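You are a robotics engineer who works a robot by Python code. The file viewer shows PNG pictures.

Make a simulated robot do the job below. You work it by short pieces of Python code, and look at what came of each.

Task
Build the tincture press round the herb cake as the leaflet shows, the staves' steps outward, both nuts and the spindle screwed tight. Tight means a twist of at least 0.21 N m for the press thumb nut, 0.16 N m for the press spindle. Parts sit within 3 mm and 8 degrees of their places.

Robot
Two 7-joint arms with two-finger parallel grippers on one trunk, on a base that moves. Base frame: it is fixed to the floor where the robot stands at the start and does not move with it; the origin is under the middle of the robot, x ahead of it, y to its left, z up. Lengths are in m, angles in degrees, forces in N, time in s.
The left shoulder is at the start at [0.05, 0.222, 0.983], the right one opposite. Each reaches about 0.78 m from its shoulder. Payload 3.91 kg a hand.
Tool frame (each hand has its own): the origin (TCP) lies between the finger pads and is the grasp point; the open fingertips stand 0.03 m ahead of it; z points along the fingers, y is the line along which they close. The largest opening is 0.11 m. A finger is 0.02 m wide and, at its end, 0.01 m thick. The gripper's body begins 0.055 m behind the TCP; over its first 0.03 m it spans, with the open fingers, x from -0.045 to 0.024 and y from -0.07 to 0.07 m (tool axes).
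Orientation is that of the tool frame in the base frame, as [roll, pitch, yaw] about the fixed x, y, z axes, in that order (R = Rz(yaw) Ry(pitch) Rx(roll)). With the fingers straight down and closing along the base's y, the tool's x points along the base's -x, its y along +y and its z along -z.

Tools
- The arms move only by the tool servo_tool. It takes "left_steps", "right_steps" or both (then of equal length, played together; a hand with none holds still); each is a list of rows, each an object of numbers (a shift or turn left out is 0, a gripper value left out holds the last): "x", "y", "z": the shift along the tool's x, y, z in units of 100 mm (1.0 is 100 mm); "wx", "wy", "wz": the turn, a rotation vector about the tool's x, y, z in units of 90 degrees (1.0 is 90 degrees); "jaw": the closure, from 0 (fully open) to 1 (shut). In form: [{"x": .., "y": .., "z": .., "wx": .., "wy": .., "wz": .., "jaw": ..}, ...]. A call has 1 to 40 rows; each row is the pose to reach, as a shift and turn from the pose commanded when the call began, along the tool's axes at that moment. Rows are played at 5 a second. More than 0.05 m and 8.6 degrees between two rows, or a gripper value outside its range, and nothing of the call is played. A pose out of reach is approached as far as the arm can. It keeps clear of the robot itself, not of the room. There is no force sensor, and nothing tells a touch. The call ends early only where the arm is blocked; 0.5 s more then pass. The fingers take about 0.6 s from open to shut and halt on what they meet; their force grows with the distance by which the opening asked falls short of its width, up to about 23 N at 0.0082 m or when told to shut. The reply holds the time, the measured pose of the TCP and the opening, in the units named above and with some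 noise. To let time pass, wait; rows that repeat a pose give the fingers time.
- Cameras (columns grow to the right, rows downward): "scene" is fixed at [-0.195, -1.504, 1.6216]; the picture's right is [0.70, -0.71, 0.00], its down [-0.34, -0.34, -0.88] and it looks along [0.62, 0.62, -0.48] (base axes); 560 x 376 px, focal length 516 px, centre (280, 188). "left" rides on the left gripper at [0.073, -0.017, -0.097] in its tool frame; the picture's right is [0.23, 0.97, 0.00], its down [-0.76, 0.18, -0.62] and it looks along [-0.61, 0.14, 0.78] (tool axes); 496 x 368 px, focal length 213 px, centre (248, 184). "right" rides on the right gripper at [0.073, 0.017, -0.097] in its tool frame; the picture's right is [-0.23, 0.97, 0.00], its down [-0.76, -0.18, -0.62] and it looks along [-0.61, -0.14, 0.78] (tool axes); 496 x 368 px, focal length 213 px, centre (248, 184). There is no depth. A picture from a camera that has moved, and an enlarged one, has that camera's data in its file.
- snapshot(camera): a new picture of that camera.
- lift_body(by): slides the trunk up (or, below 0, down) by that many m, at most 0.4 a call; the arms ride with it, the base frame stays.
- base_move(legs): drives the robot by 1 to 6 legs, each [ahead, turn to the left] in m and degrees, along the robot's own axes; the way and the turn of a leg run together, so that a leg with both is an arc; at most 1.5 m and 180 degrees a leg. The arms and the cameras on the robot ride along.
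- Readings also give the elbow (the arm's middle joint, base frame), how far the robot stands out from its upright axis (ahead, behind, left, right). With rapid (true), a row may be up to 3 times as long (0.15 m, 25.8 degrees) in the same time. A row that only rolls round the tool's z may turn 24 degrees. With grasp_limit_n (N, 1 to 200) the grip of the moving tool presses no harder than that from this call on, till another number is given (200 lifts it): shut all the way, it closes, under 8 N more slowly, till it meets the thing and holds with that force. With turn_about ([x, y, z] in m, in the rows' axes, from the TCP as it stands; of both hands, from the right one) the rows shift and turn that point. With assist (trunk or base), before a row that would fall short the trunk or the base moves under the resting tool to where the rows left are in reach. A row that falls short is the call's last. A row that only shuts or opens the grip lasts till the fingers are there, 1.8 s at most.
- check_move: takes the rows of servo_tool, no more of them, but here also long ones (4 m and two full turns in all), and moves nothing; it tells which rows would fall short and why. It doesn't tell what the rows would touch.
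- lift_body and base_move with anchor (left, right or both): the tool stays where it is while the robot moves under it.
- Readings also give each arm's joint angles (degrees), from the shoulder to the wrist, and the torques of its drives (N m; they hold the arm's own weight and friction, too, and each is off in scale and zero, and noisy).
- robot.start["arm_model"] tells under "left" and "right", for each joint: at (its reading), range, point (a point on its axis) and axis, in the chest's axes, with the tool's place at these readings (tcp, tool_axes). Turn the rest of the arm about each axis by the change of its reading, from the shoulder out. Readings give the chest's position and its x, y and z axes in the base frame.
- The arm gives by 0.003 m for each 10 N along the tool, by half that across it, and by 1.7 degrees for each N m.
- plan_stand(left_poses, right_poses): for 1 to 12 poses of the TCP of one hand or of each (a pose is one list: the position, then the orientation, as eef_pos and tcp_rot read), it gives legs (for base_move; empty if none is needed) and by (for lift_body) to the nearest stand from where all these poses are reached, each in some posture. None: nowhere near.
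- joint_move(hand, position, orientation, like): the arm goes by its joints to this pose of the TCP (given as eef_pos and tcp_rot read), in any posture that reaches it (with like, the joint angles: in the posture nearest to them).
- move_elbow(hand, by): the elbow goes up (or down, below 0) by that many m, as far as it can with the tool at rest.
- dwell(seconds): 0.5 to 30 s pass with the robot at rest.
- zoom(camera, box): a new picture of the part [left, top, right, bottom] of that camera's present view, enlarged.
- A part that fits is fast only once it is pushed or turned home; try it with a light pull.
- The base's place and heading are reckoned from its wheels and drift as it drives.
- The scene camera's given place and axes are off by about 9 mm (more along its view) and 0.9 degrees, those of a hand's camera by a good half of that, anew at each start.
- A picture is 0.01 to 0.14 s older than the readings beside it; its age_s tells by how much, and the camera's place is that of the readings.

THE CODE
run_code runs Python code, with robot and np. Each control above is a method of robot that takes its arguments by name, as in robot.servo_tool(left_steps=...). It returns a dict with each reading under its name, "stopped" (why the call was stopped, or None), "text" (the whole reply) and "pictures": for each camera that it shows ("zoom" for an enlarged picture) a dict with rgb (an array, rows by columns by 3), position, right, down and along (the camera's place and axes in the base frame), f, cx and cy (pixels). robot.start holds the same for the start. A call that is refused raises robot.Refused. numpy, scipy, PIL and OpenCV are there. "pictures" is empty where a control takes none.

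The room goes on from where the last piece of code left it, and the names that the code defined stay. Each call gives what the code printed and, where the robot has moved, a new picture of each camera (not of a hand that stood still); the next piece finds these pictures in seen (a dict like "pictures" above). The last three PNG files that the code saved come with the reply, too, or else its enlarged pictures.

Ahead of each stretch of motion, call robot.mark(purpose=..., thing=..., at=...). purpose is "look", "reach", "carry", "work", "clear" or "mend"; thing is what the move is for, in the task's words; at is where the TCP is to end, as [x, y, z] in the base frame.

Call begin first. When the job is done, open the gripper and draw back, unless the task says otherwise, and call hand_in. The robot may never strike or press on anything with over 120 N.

Request:
begin()

```text
The code runs in /workdir/runs/start0.
time: 0.0
left_eef_pos: [0.3407, 0.0165, 1.1275]
left_tcp_rot: [179.9, 0.0, -179.9]
left_finger_gap: 0.11
left_joint angles: [132.0, 11.4, -79.4, 75.2, -51.3, 115.2, -103.2]
left_joint torques: [9.89, 2.09, 4.06, -2.6, 0.07, 0.01, 0.01]
left_elbow: [0.265, 0.2604, 1.1798]
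right_eef_pos: [0.3347, -0.3235, 1.153]
right_tcp_rot: [180.0, 0.0, -180.0]
right_finger_gap: 0.1103
right_joint angles: [-7.7, 137.6, 39.2, 81.5, -41.6, 115.0, -156.4]
right_joint torques: [8.32, 6.74, 2.8, -3.77, 0.11, -0.04, 0.01]
right_elbow: [0.0972, -0.4118, 1.2088]
trunk travel left (down, up): [-0.225, 0.257]
robot x, y, heading: [0.0027, -0.0021, 0.2]
stands out: [0.386, 0.293, 0.328, 0.486]
chest position: [-0.0008, 0.0004, 0.9827]
chest axes: [[1.0, 0.0, 0.0], [0.0, 1.0, 0.0], [0.0, 0.0, 1.0]]
at 0 s; pictures: scene, right, left
```

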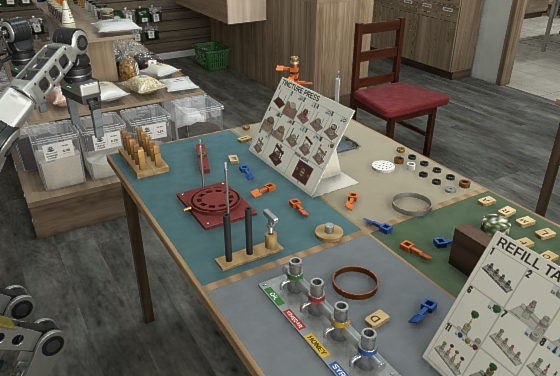

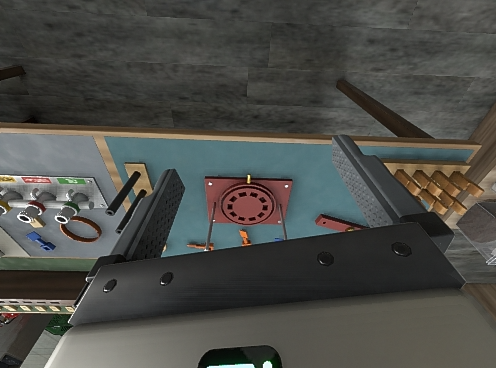

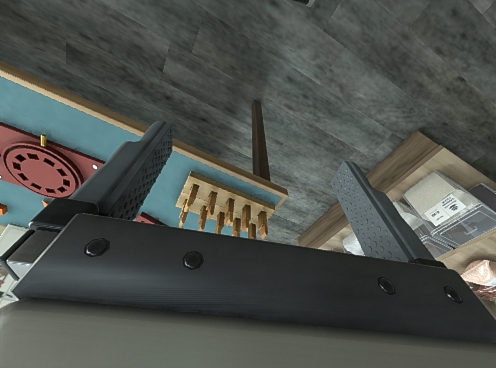

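```python
import numpy as np
from PIL import Image
print({k:(v if k not in('pictures','arm_model','text') else '...') for k,v in robot.start.items()})
print(robot.start['arm_model'])
for k,p in robot.start['pictures'].items():
    print(k,{a:b for a,b in p.items() if a!='rgb'})
r=robot.zoom(camera='scene',box=[245,70,365,200])
print(r['text'])
Image.fromarray(r['pictures']['zoom']['rgb']).save('z1.png')
r=robot.zoom(camera='scene',box=[160,130,360,280])
Image.fromarray(r['pictures']['zoom']['rgb']).save('z2.png')
r=robot.zoom(camera='scene',box=[105,115,225,200])
Image.fromarray(r['pictures']['zoom']['rgb']).save('z3.png')
```

```text
{'stopped': None, 'text': '...', 'time': 0.0, 'left_eef_pos': [0.3407, 0.0165, 1.1275], 'left_tcp_rot': [179.9, 0.0, -179.9], 'left_finger_gap': 0.11, 'left_joint angles': [132.0, 11.4, -79.4, 75.2, -51.3, 115.2, -103.2], 'left_joint torques': [9.89, 2.09, 4.06, -2.6, 0.07, 0.01, 0.01], 'left_elbow': [0.265, 0.2604, 1.1798], 'right_eef_pos': [0.3347, -0.3235, 1.153], 'right_tcp_rot': [180.0, 0.0, -180.0], 'right_finger_gap': 0.1103, 'right_joint angles': [-7.7, 137.6, 39.2, 81.5, -41.6, 115.0, -156.4], 'right_joint torques': [8.32, 6.74, 2.8, -3.77, 0.11, -0.04, 0.01], 'right_elbow': [0.0972, -0.4118, 1.2088], 'trunk travel left (down, up)': [-0.225, 0.257], 'robot x, y, heading': [0.0027, -0.0021, 0.2], 'stands out': [0.386, 0.293, 0.328, 0.486], 'chest position': [-0.0008, 0.0004, 0.9827], 'chest axes': [[1.0, 0.0, 0.0], [0.0, 1.0, 0.0], [0.0, 0.0, 1.0]], 'pictures': '...', 'arm_model': '...'}
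{'left': {'at': [131.96, 11.44, -79.41, 75.22, -51.33, 115.16, -103.22], 'range': [[-66.0, 170.0], [-23.0, 147.0], [-147.0, 147.0], [2.0, 144.0], [-164.0, 164.0], [-115.0, 115.0], [-172.0, 172.0]], 'point': [[0.05, 0.1578, 0.0], [0.05, 0.2222, 0.0], [0.1151, 0.24, 0.0585], [0.2673, 0.262, 0.2004], [0.3004, 0.1896, 0.2509], [0.341, 0.0171, 0.3342], [0.341, 0.017, 0.2792]], 'axis': [[0.0, -1.0, 0.0], [-0.6686, 0.0, 0.7436], [-0.7288, -0.1984, -0.6553], [0.6843, -0.1801, -0.7066], [-0.2073, 0.8809, -0.4254], [0.9734, 0.2291, 0.0], [-0.0001, 0.0002, 1.0]], 'slides': [False, False, False, False, False, False, False], 'tcp': [0.341, 0.017, 0.1442], 'tool_axes': [[-1.0, -0.0004, -0.0001], [-0.0004, 1.0, -0.0002], [0.0001, -0.0002, -1.0]]}, 'right': {'at': [-7.69, 137.63, 39.19, 81.52, -41.64, 114.99, -156.4], 'range': [[-66.0, 170.0], [-23.0, 147.0], [-147.0, 147.0], [2.0, 144.0], [-164.0, 164.0], [-115.0, 115.0], [-172.0, 172.0]], 'point': [[0.05, -0.1578, 0.0], [0.05, -0.2222, 0.0], [0.0588, -0.2824, 0.0654], [0.0959, -0.4134, 0.2243], [0.172, -0.3948, 0.2768], [0.3347, -0.3238, 0.3596], [0.3347, -0.3238, 0.3046]], 'axis': [[0.0, -1.0, 0.0], [-0.991, 0.0, 0.1339], [0.0989, -0.6739, 0.7322], [-0.5563, 0.5727, 0.6022], [0.8307, 0.3624, 0.4227], [-0.3999, 0.9166, 0.0], [0.0002, 0.0001, -1.0]], 'slides': [False, False, False, False, False, False, False], 'tcp': [0.3347, -0.3238, 0.1696], 'tool_axes': [[-1.0, 0.0005, -0.0002], [0.0005, 1.0, 0.0001], [0.0002, 0.0001, -1.0]]}}
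scene {'position': array([-0.195 , -1.504 ,  1.6216]), 'right': array([ 0.7032, -0.711 ,  0.    ]), 'down': array([-0.3419, -0.3382, -0.8768]), 'along': array([ 0.6234,  0.6166, -0.4809]), 'f': 516.5, 'cx': 280.0, 'cy': 188.0, 'age_s': 0.031}
right {'position': array([ 0.2609, -0.3082,  1.2499]), 'right': array([ 2.287e-01,  9.735e-01, -7.000e-04]), 'down': array([ 0.7611, -0.1782,  0.6238]), 'along': array([ 0.6071, -0.1432, -0.7816]), 'f': 213.4, 'cx': 248.0, 'cy': 184.0, 'age_s': 0.028}
left {'position': array([ 0.2679, -0.0015,  1.2233]), 'right': array([-2.278e-01,  9.737e-01, -5.000e-04]), 'down': array([0.7619, 0.1785, 0.6226]), 'along': array([ 0.6063,  0.1414, -0.7826]), 'f': 213.4, 'cx': 248.0, 'cy': 184.0, 'age_s': 0.031}
2.89 times; it has an f, cx and cy of its own
at 0 s; pictures: z1.png, z2.png, z3.png
```

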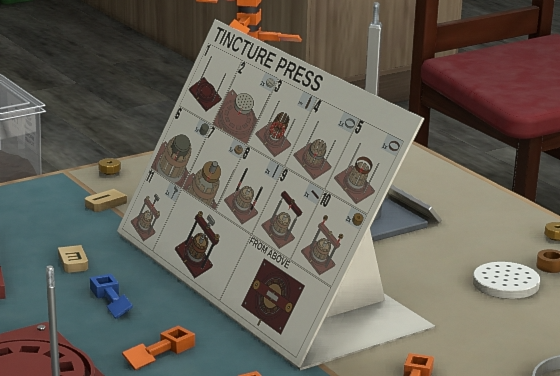

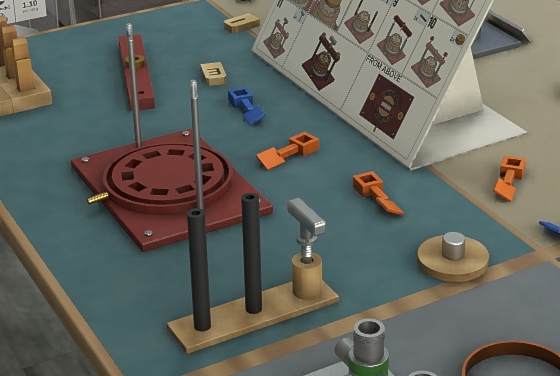

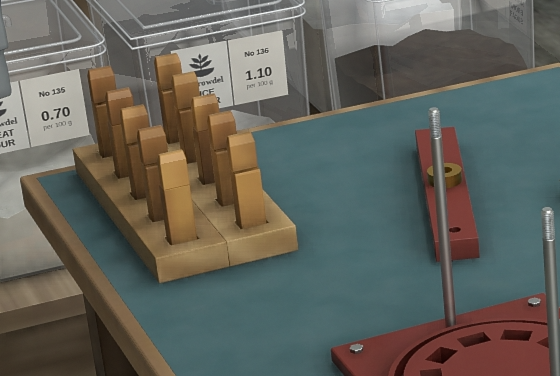

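```python
def Z(cam,box,name,up=1):
    r=robot.zoom(camera=cam,box=box)
    p=r['pictures']['zoom']
    im=Image.fromarray(p['rgb'])
    if up!=1: im=im.resize((int(im.width*up),int(im.height*up)),Image.LANCZOS)
    im.save(name)
    return p
p=Z('scene',[262,82,322,132],'z1.png',2)
print(p['rgb'].shape,p['f'])
p=Z('scene',[295,95,355,145],'z2.png',2)
p=Z('scene',[250,120,330,190],'z3.png',2)
```

```text
(376, 560, 3) 3884.3
at 0 s; pictures: z1.png, z2.png, z3.png
```

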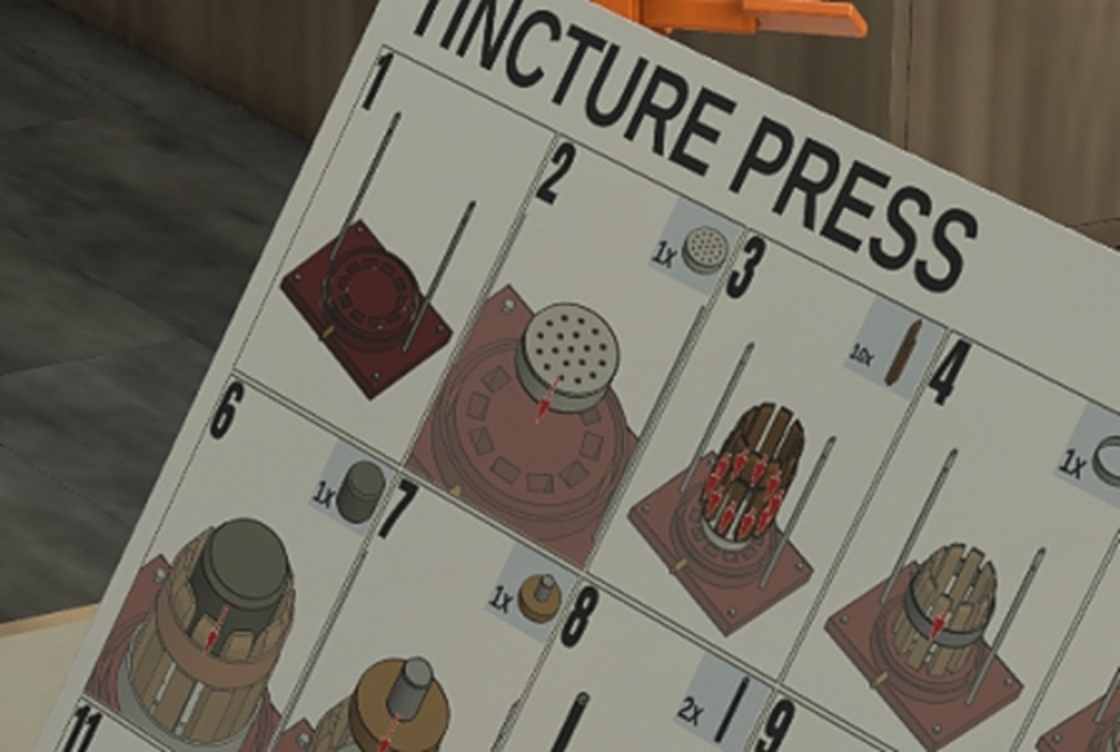

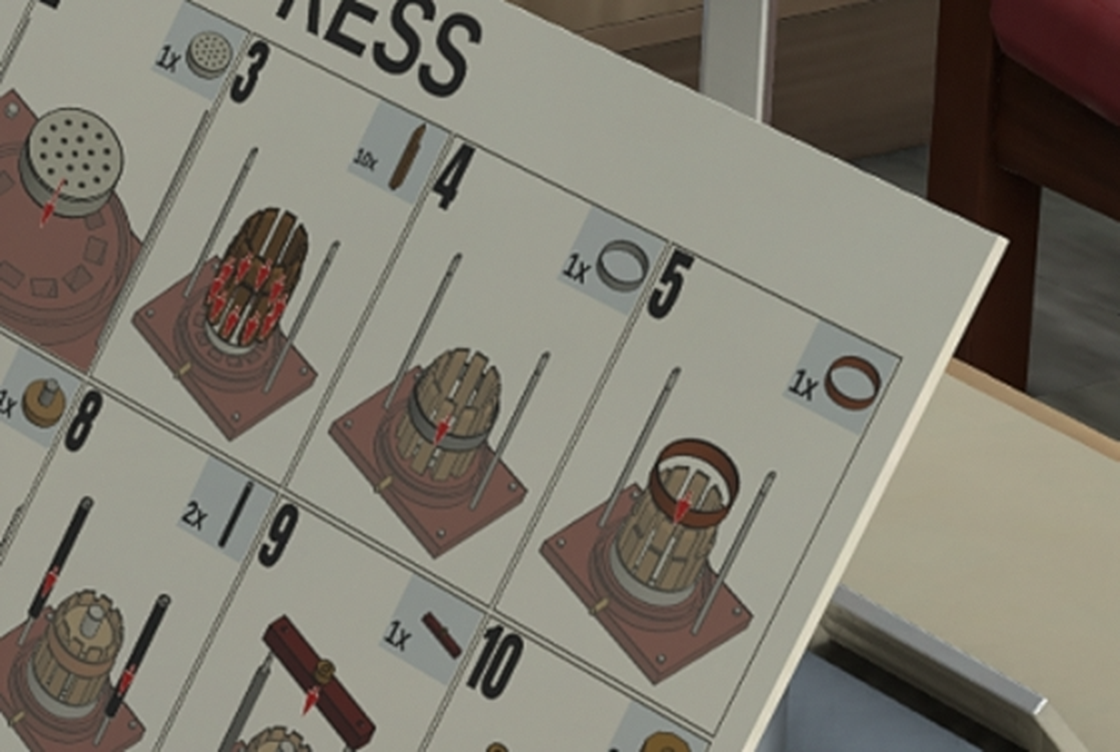

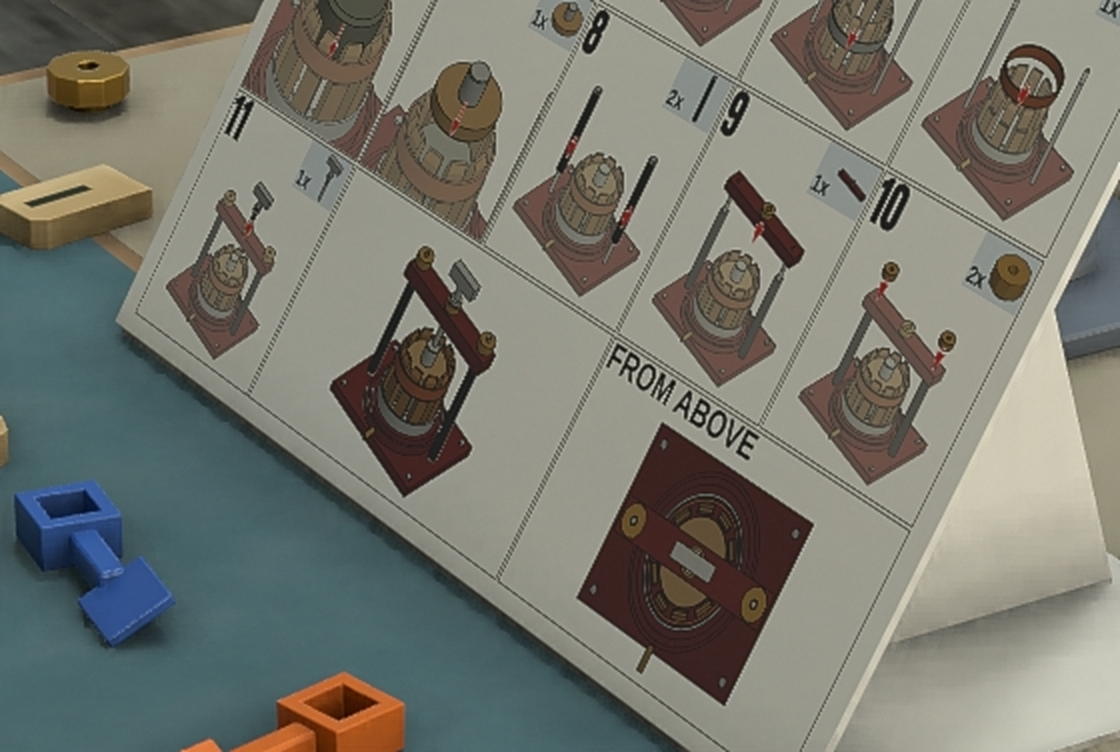

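```python
p=Z('scene',[360,135,480,215],'z1.png',2)
p=Z('scene',[440,180,560,290],'z2.png',2)
p=Z('scene',[300,200,450,330],'z3.png',2)
```

```text
at 0 s; pictures: z1.png, z2.png, z3.png
```

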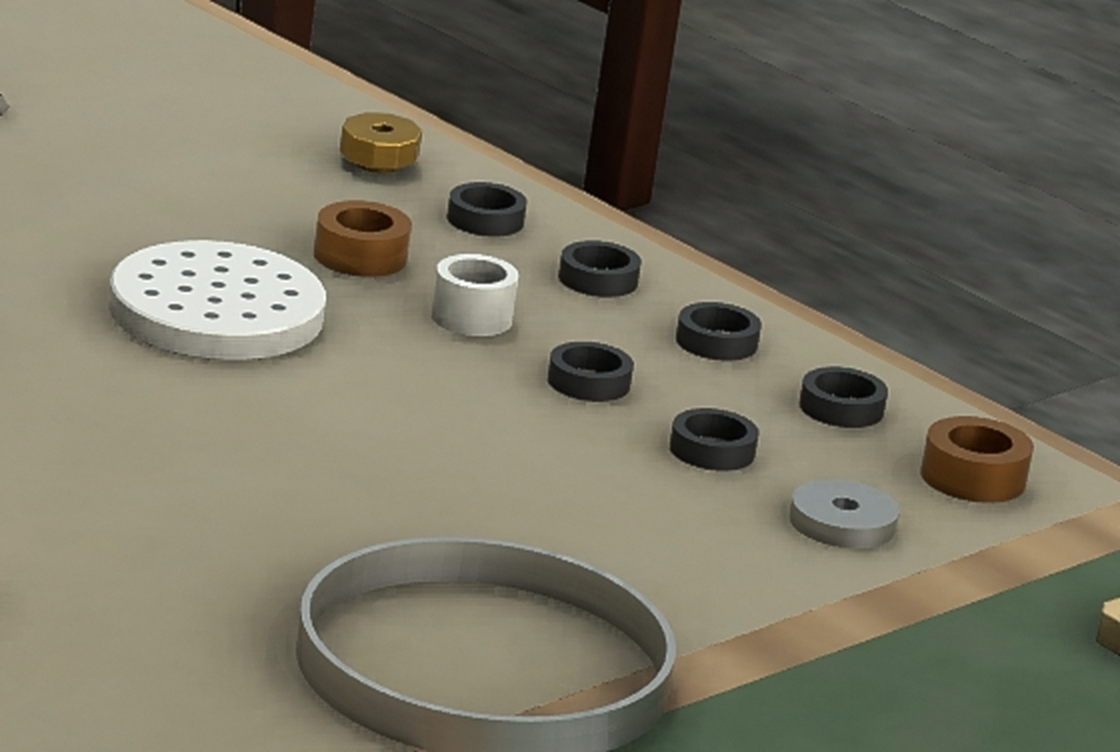

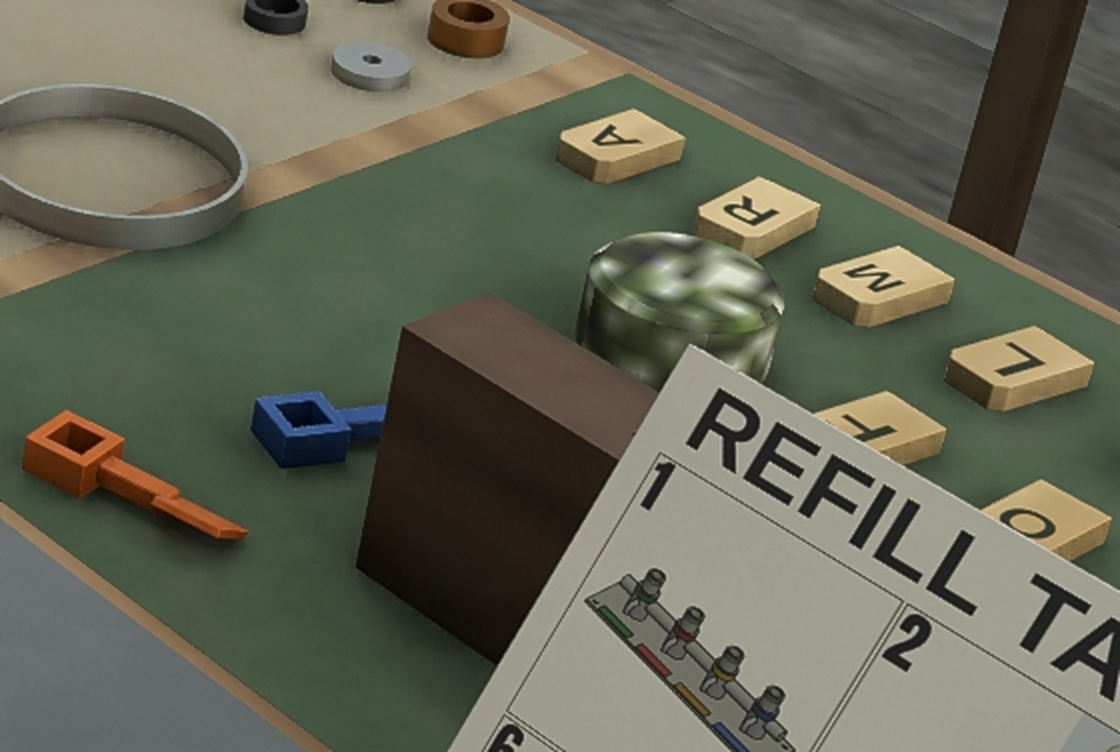

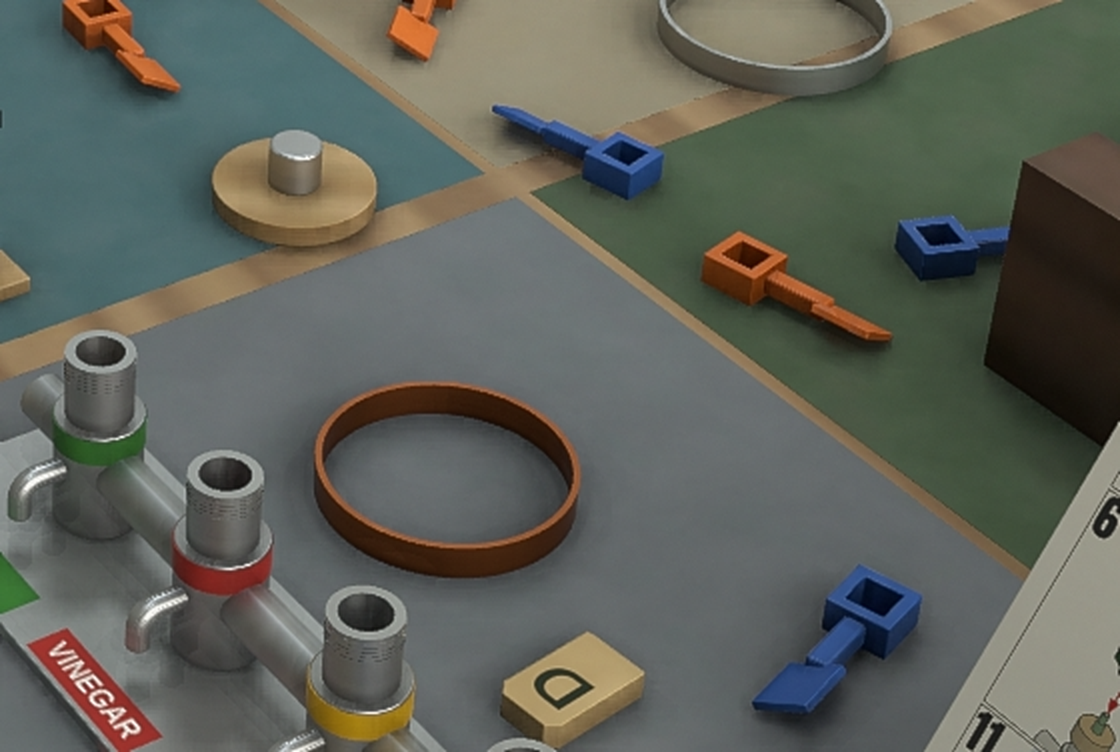

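```python
p=Z('scene',[190,110,280,185],'z1.png',2)
p=Z('scene',[260,45,380,150],'z2.png',2)
p=Z('scene',[170,160,270,235],'z3.png',2)
```

```text
at 0 s; pictures: z1.png, z2.png, z3.png
```

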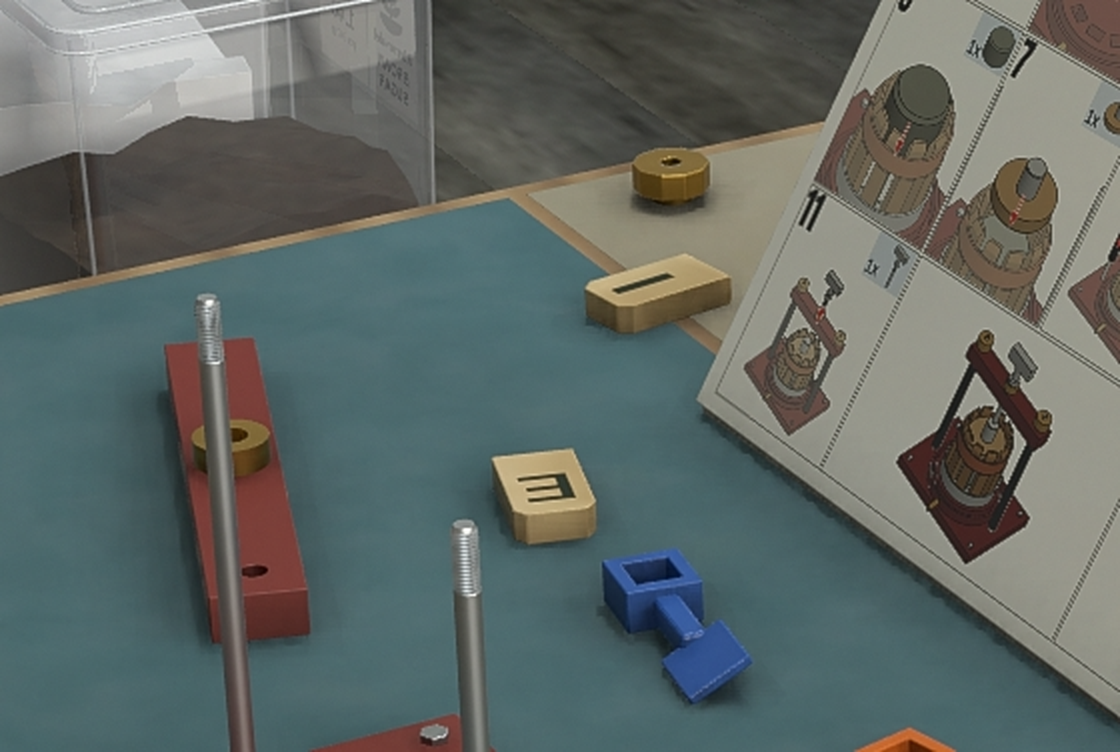

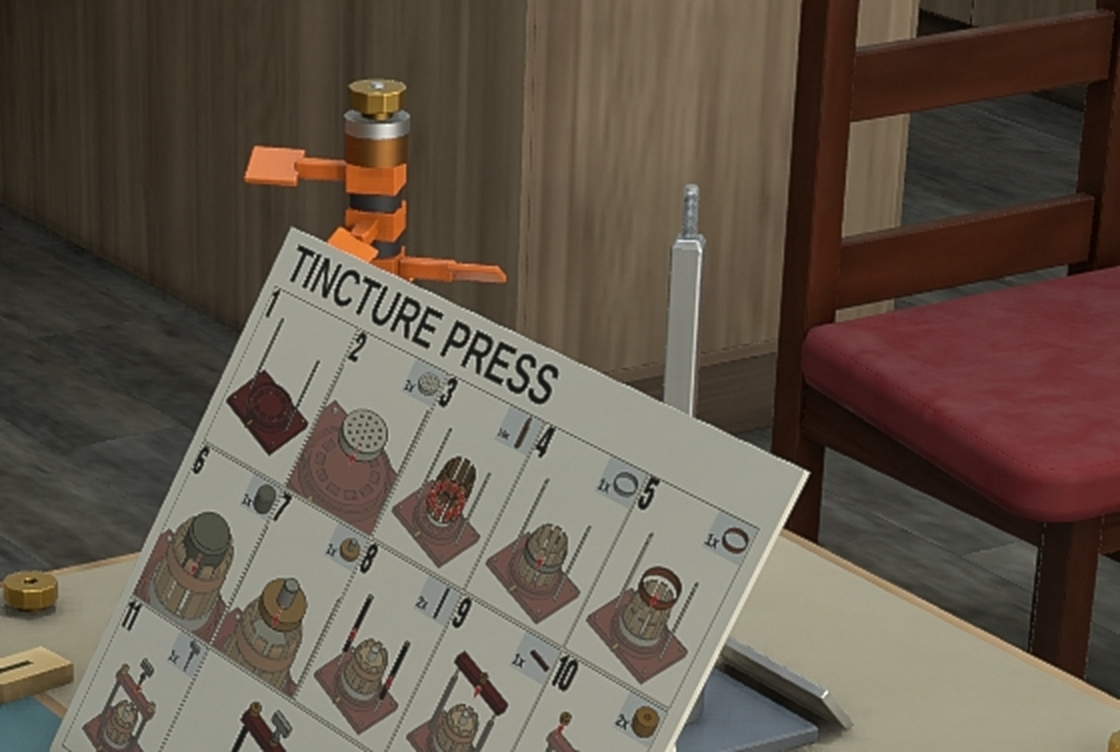

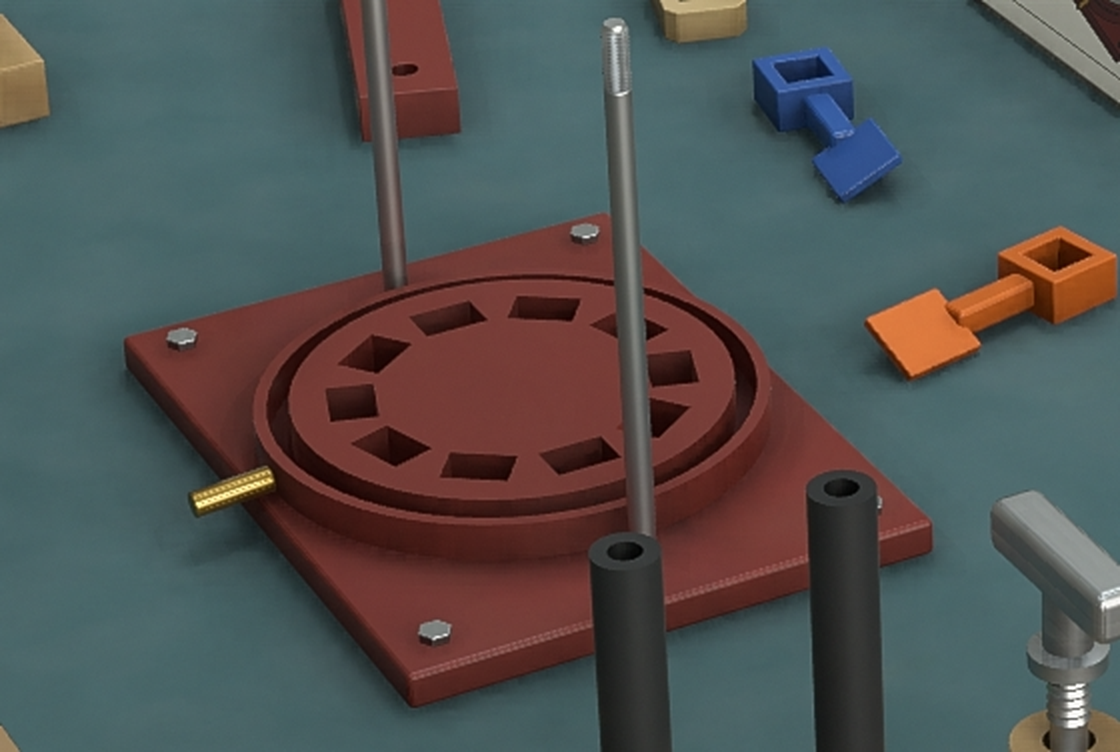

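```python
ims=[]
for box in ([236,119,256,135],[390,142,410,158],[284,53,304,69],[319,134,339,150]):
    r=robot.zoom(camera='scene',box=box); ims.append(r['pictures']['zoom']['rgb']); print(r['pictures']['zoom']['f'])
Image.fromarray(np.vstack([np.hstack(ims[:2]),np.hstack(ims[2:])])).save('z1.png')
p=Z('right',[0,120,180,320],'z2.png',2)
p=Z('right',[180,150,370,270],'z3.png',2)
```

```text
8264.4
8264.4
8264.4
8264.4
at 0 s; pictures: z1.png, z2.png, z3.png
```

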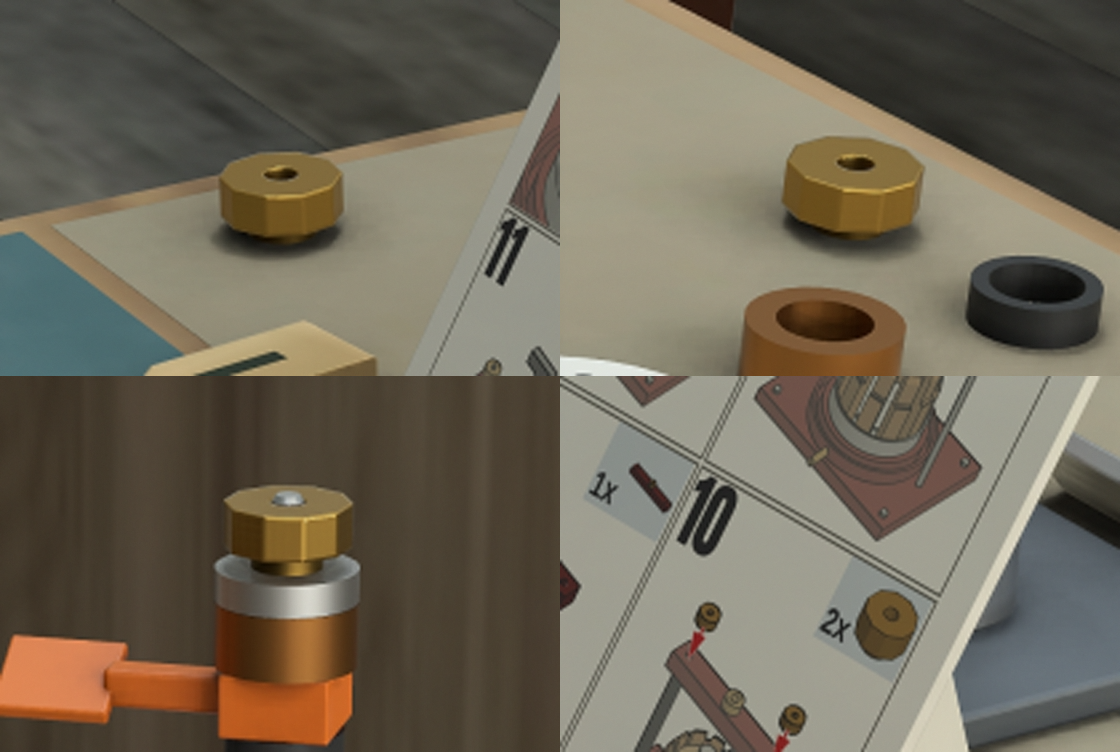

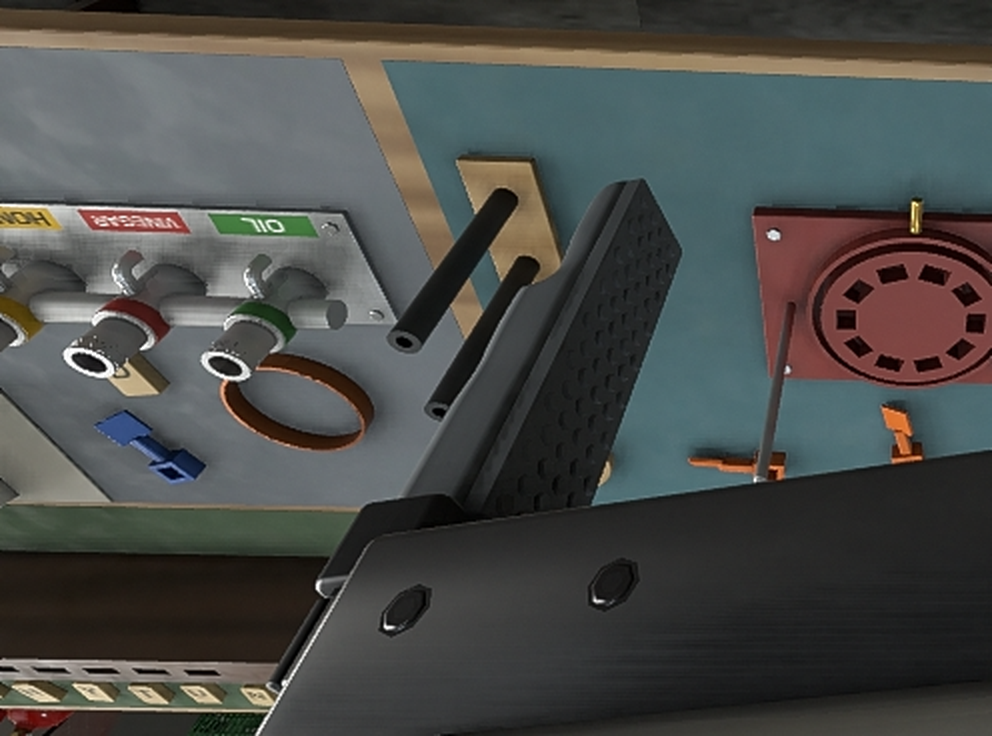

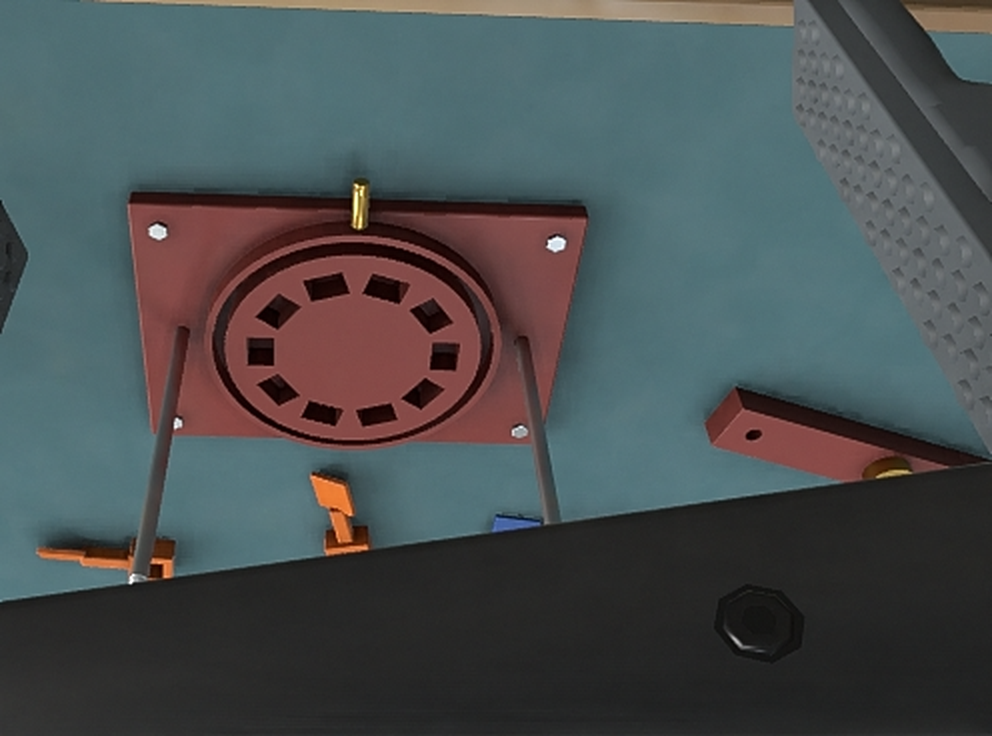

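```python
import cv2
def ray(p,u,v):
    d=p['along']+p['right']*(u-p['cx'])/p['f']+p['down']*(v-p['cy'])/p['f']
    return d/np.linalg.norm(d)
def proj(p,X):
    X=np.asarray(X,float); d=X-p['position']
    z=d@p['along']
    return np.stack([p['cx']+p['f']*(d@p['right'])/z,p['cy']+p['f']*(d@p['down'])/z],-1)
def onz(p,u,v,z):
    d=ray(p,u,v); return p['position']+d*(z-p['position'][2])/d[2]
def tri(obs):
    A=np.zeros((3,3));b=np.zeros(3)
    for p,u,v in obs:
        d=ray(p,u,v);M=np.eye(3)-np.outer(d,d);A+=M;b+=M@p['position']
    X=np.linalg.solve(A,b)
    return X,[np.round(proj(p,X)-[u,v],1) for p,u,v in obs]
S0=robot.start['pictures']['scene'];R0=robot.start['pictures']['right'];L0=robot.start['pictures']['left']
# big mosaic of the scene picture at 6x
def mosaic(cam,box,k=6):
    base=robot.snapshot(camera=cam)['pictures'][cam]
    H,W=base['rgb'].shape[:2]
    w,h=W/k,H/k
    out=np.zeros((int((box[3]-box[1])*k),int((box[2]-box[0])*k),3),np.uint8)
    P=dict(base);P['f']=base['f']*k;P['cx']=(base['cx']-box[0])*k;P['cy']=(base['cy']-box[1])*k
    y=box[1]
    while y<box[3]:
        x=box[0]
        while x<box[2]:
            xx=min(x,W-w);yy=min(y,H-h)
            z=robot.zoom(camera=cam,box=[xx,yy,xx+w,yy+h])['pictures']['zoom']
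            s=P['f']/z['f']
            M=np.array([[s,0,P['cx']-s*z['cx']+0.5*s-0.5],[0,s,P['cy']-s*z['cy']+0.5*s-0.5]])
            im=cv2.warpAffine(z['rgb'],M,(out.shape[1],out.shape[0]),flags=cv2.INTER_CUBIC)
            m=cv2.warpAffine(np.ones(z['rgb'].shape[:2],np.uint8)*255,M,(out.shape[1],out.shape[0]))
            m=cv2.erode(m,np.ones((3,3),np.uint8))>250
            out[m]=im[m]
            x+=w*0.95
        y+=h*0.95
    P['rgb']=out
    return P
z=robot.zoom(camera='scene',box=[100,100,193.33,162.67])['pictures']['zoom']
print({a:b for a,b in z.items() if a!='rgb'})
SM=mosaic('scene',[0,40,560,376])
Image.fromarray(SM['rgb']).save('sm.png')
print(SM['rgb'].shape)
src=np.float32([[282,76.7],[356.2,110.5],[312.5,197],[248.2,150.7]])
src=(src-[0,40])*6
dst=np.float32([[0,0],[1500,0],[1500,1100],[0,1100]])
Hm=cv2.getPerspectiveTransform(np.float32(src),dst)
Image.fromarray(cv2.warpPerspective(SM['rgb'],Hm,(1500,1100),flags=cv2.INTER_CUBIC)).save('z1.png')
import os; os.remove('sm.png')
```

```text
{'position': array([-0.195 , -1.504 ,  1.6216]), 'right': array([ 0.7032, -0.711 ,  0.    ]), 'down': array([-0.3419, -0.3382, -0.8768]), 'along': array([ 0.6234,  0.6166, -0.4809]), 'f': 3097.5, 'cx': 1079.7, 'cy': 527.7, 'age_s': 0.031}
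(2016, 3360, 3)
at 0 s; pictures: z1.png
```

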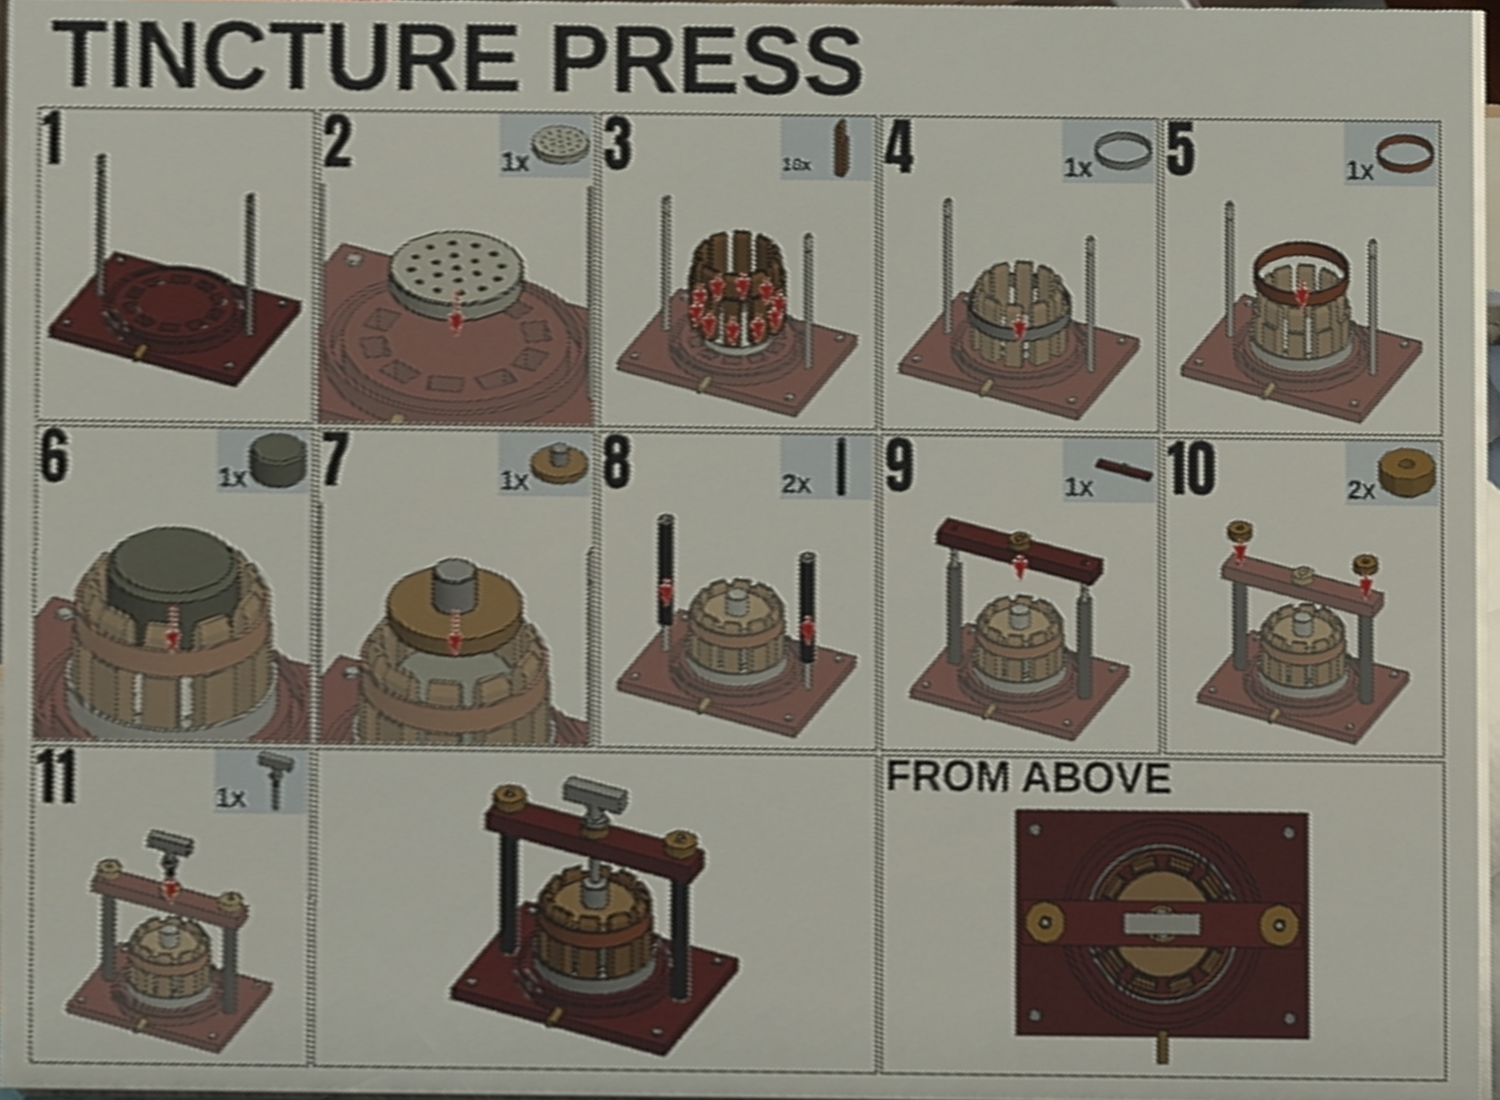

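```python
RM=mosaic('right',[0,100,496,290],6)
LM=mosaic('left',[0,60,330,260],6)
def crop(P,box,name,scale=1.0,grid=50,pts=None):
    x0,y0,x1,y1=[int(b) for b in box]
    im=np.ascontiguousarray(P['rgb'][y0:y1,x0:x1])
    im=cv2.resize(im,None,fx=scale,fy=scale,interpolation=cv2.INTER_CUBIC)
    if grid:
        for x in range((x0//grid+1)*grid,x1,grid):
            X=int((x-x0)*scale); cv2.line(im,(X,0),(X,8),(255,255,0),1); cv2.putText(im,str(x),(X-12,20),0,0.35,(255,255,0),1)
        for y in range((y0//grid+1)*grid,y1,grid):
            Y=int((y-y0)*scale); cv2.line(im,(0,Y),(8,Y),(255,255,0),1); cv2.putText(im,str(y),(10,Y+4),0,0.35,(255,255,0),1)
    if pts is not None:
        for u,v in pts:
            cv2.circle(im,(int(round(((u-x0)*scale-0.5)*16)),int(round(((v-y0)*scale-0.5)*16))),20,(0,255,0),-1,cv2.LINE_AA,4)
    if name: Image.fromarray(im).save(name)
    return im
crop(SM,[1000,600,1700,1200],'z1.png',2)
crop(RM,[1150,400,1850,900],'z2.png',2)
crop(LM,[0,350,700,900],'z3.png',2)
```

```text
at 0 s; pictures: z1.png, z2.png, z3.png
```

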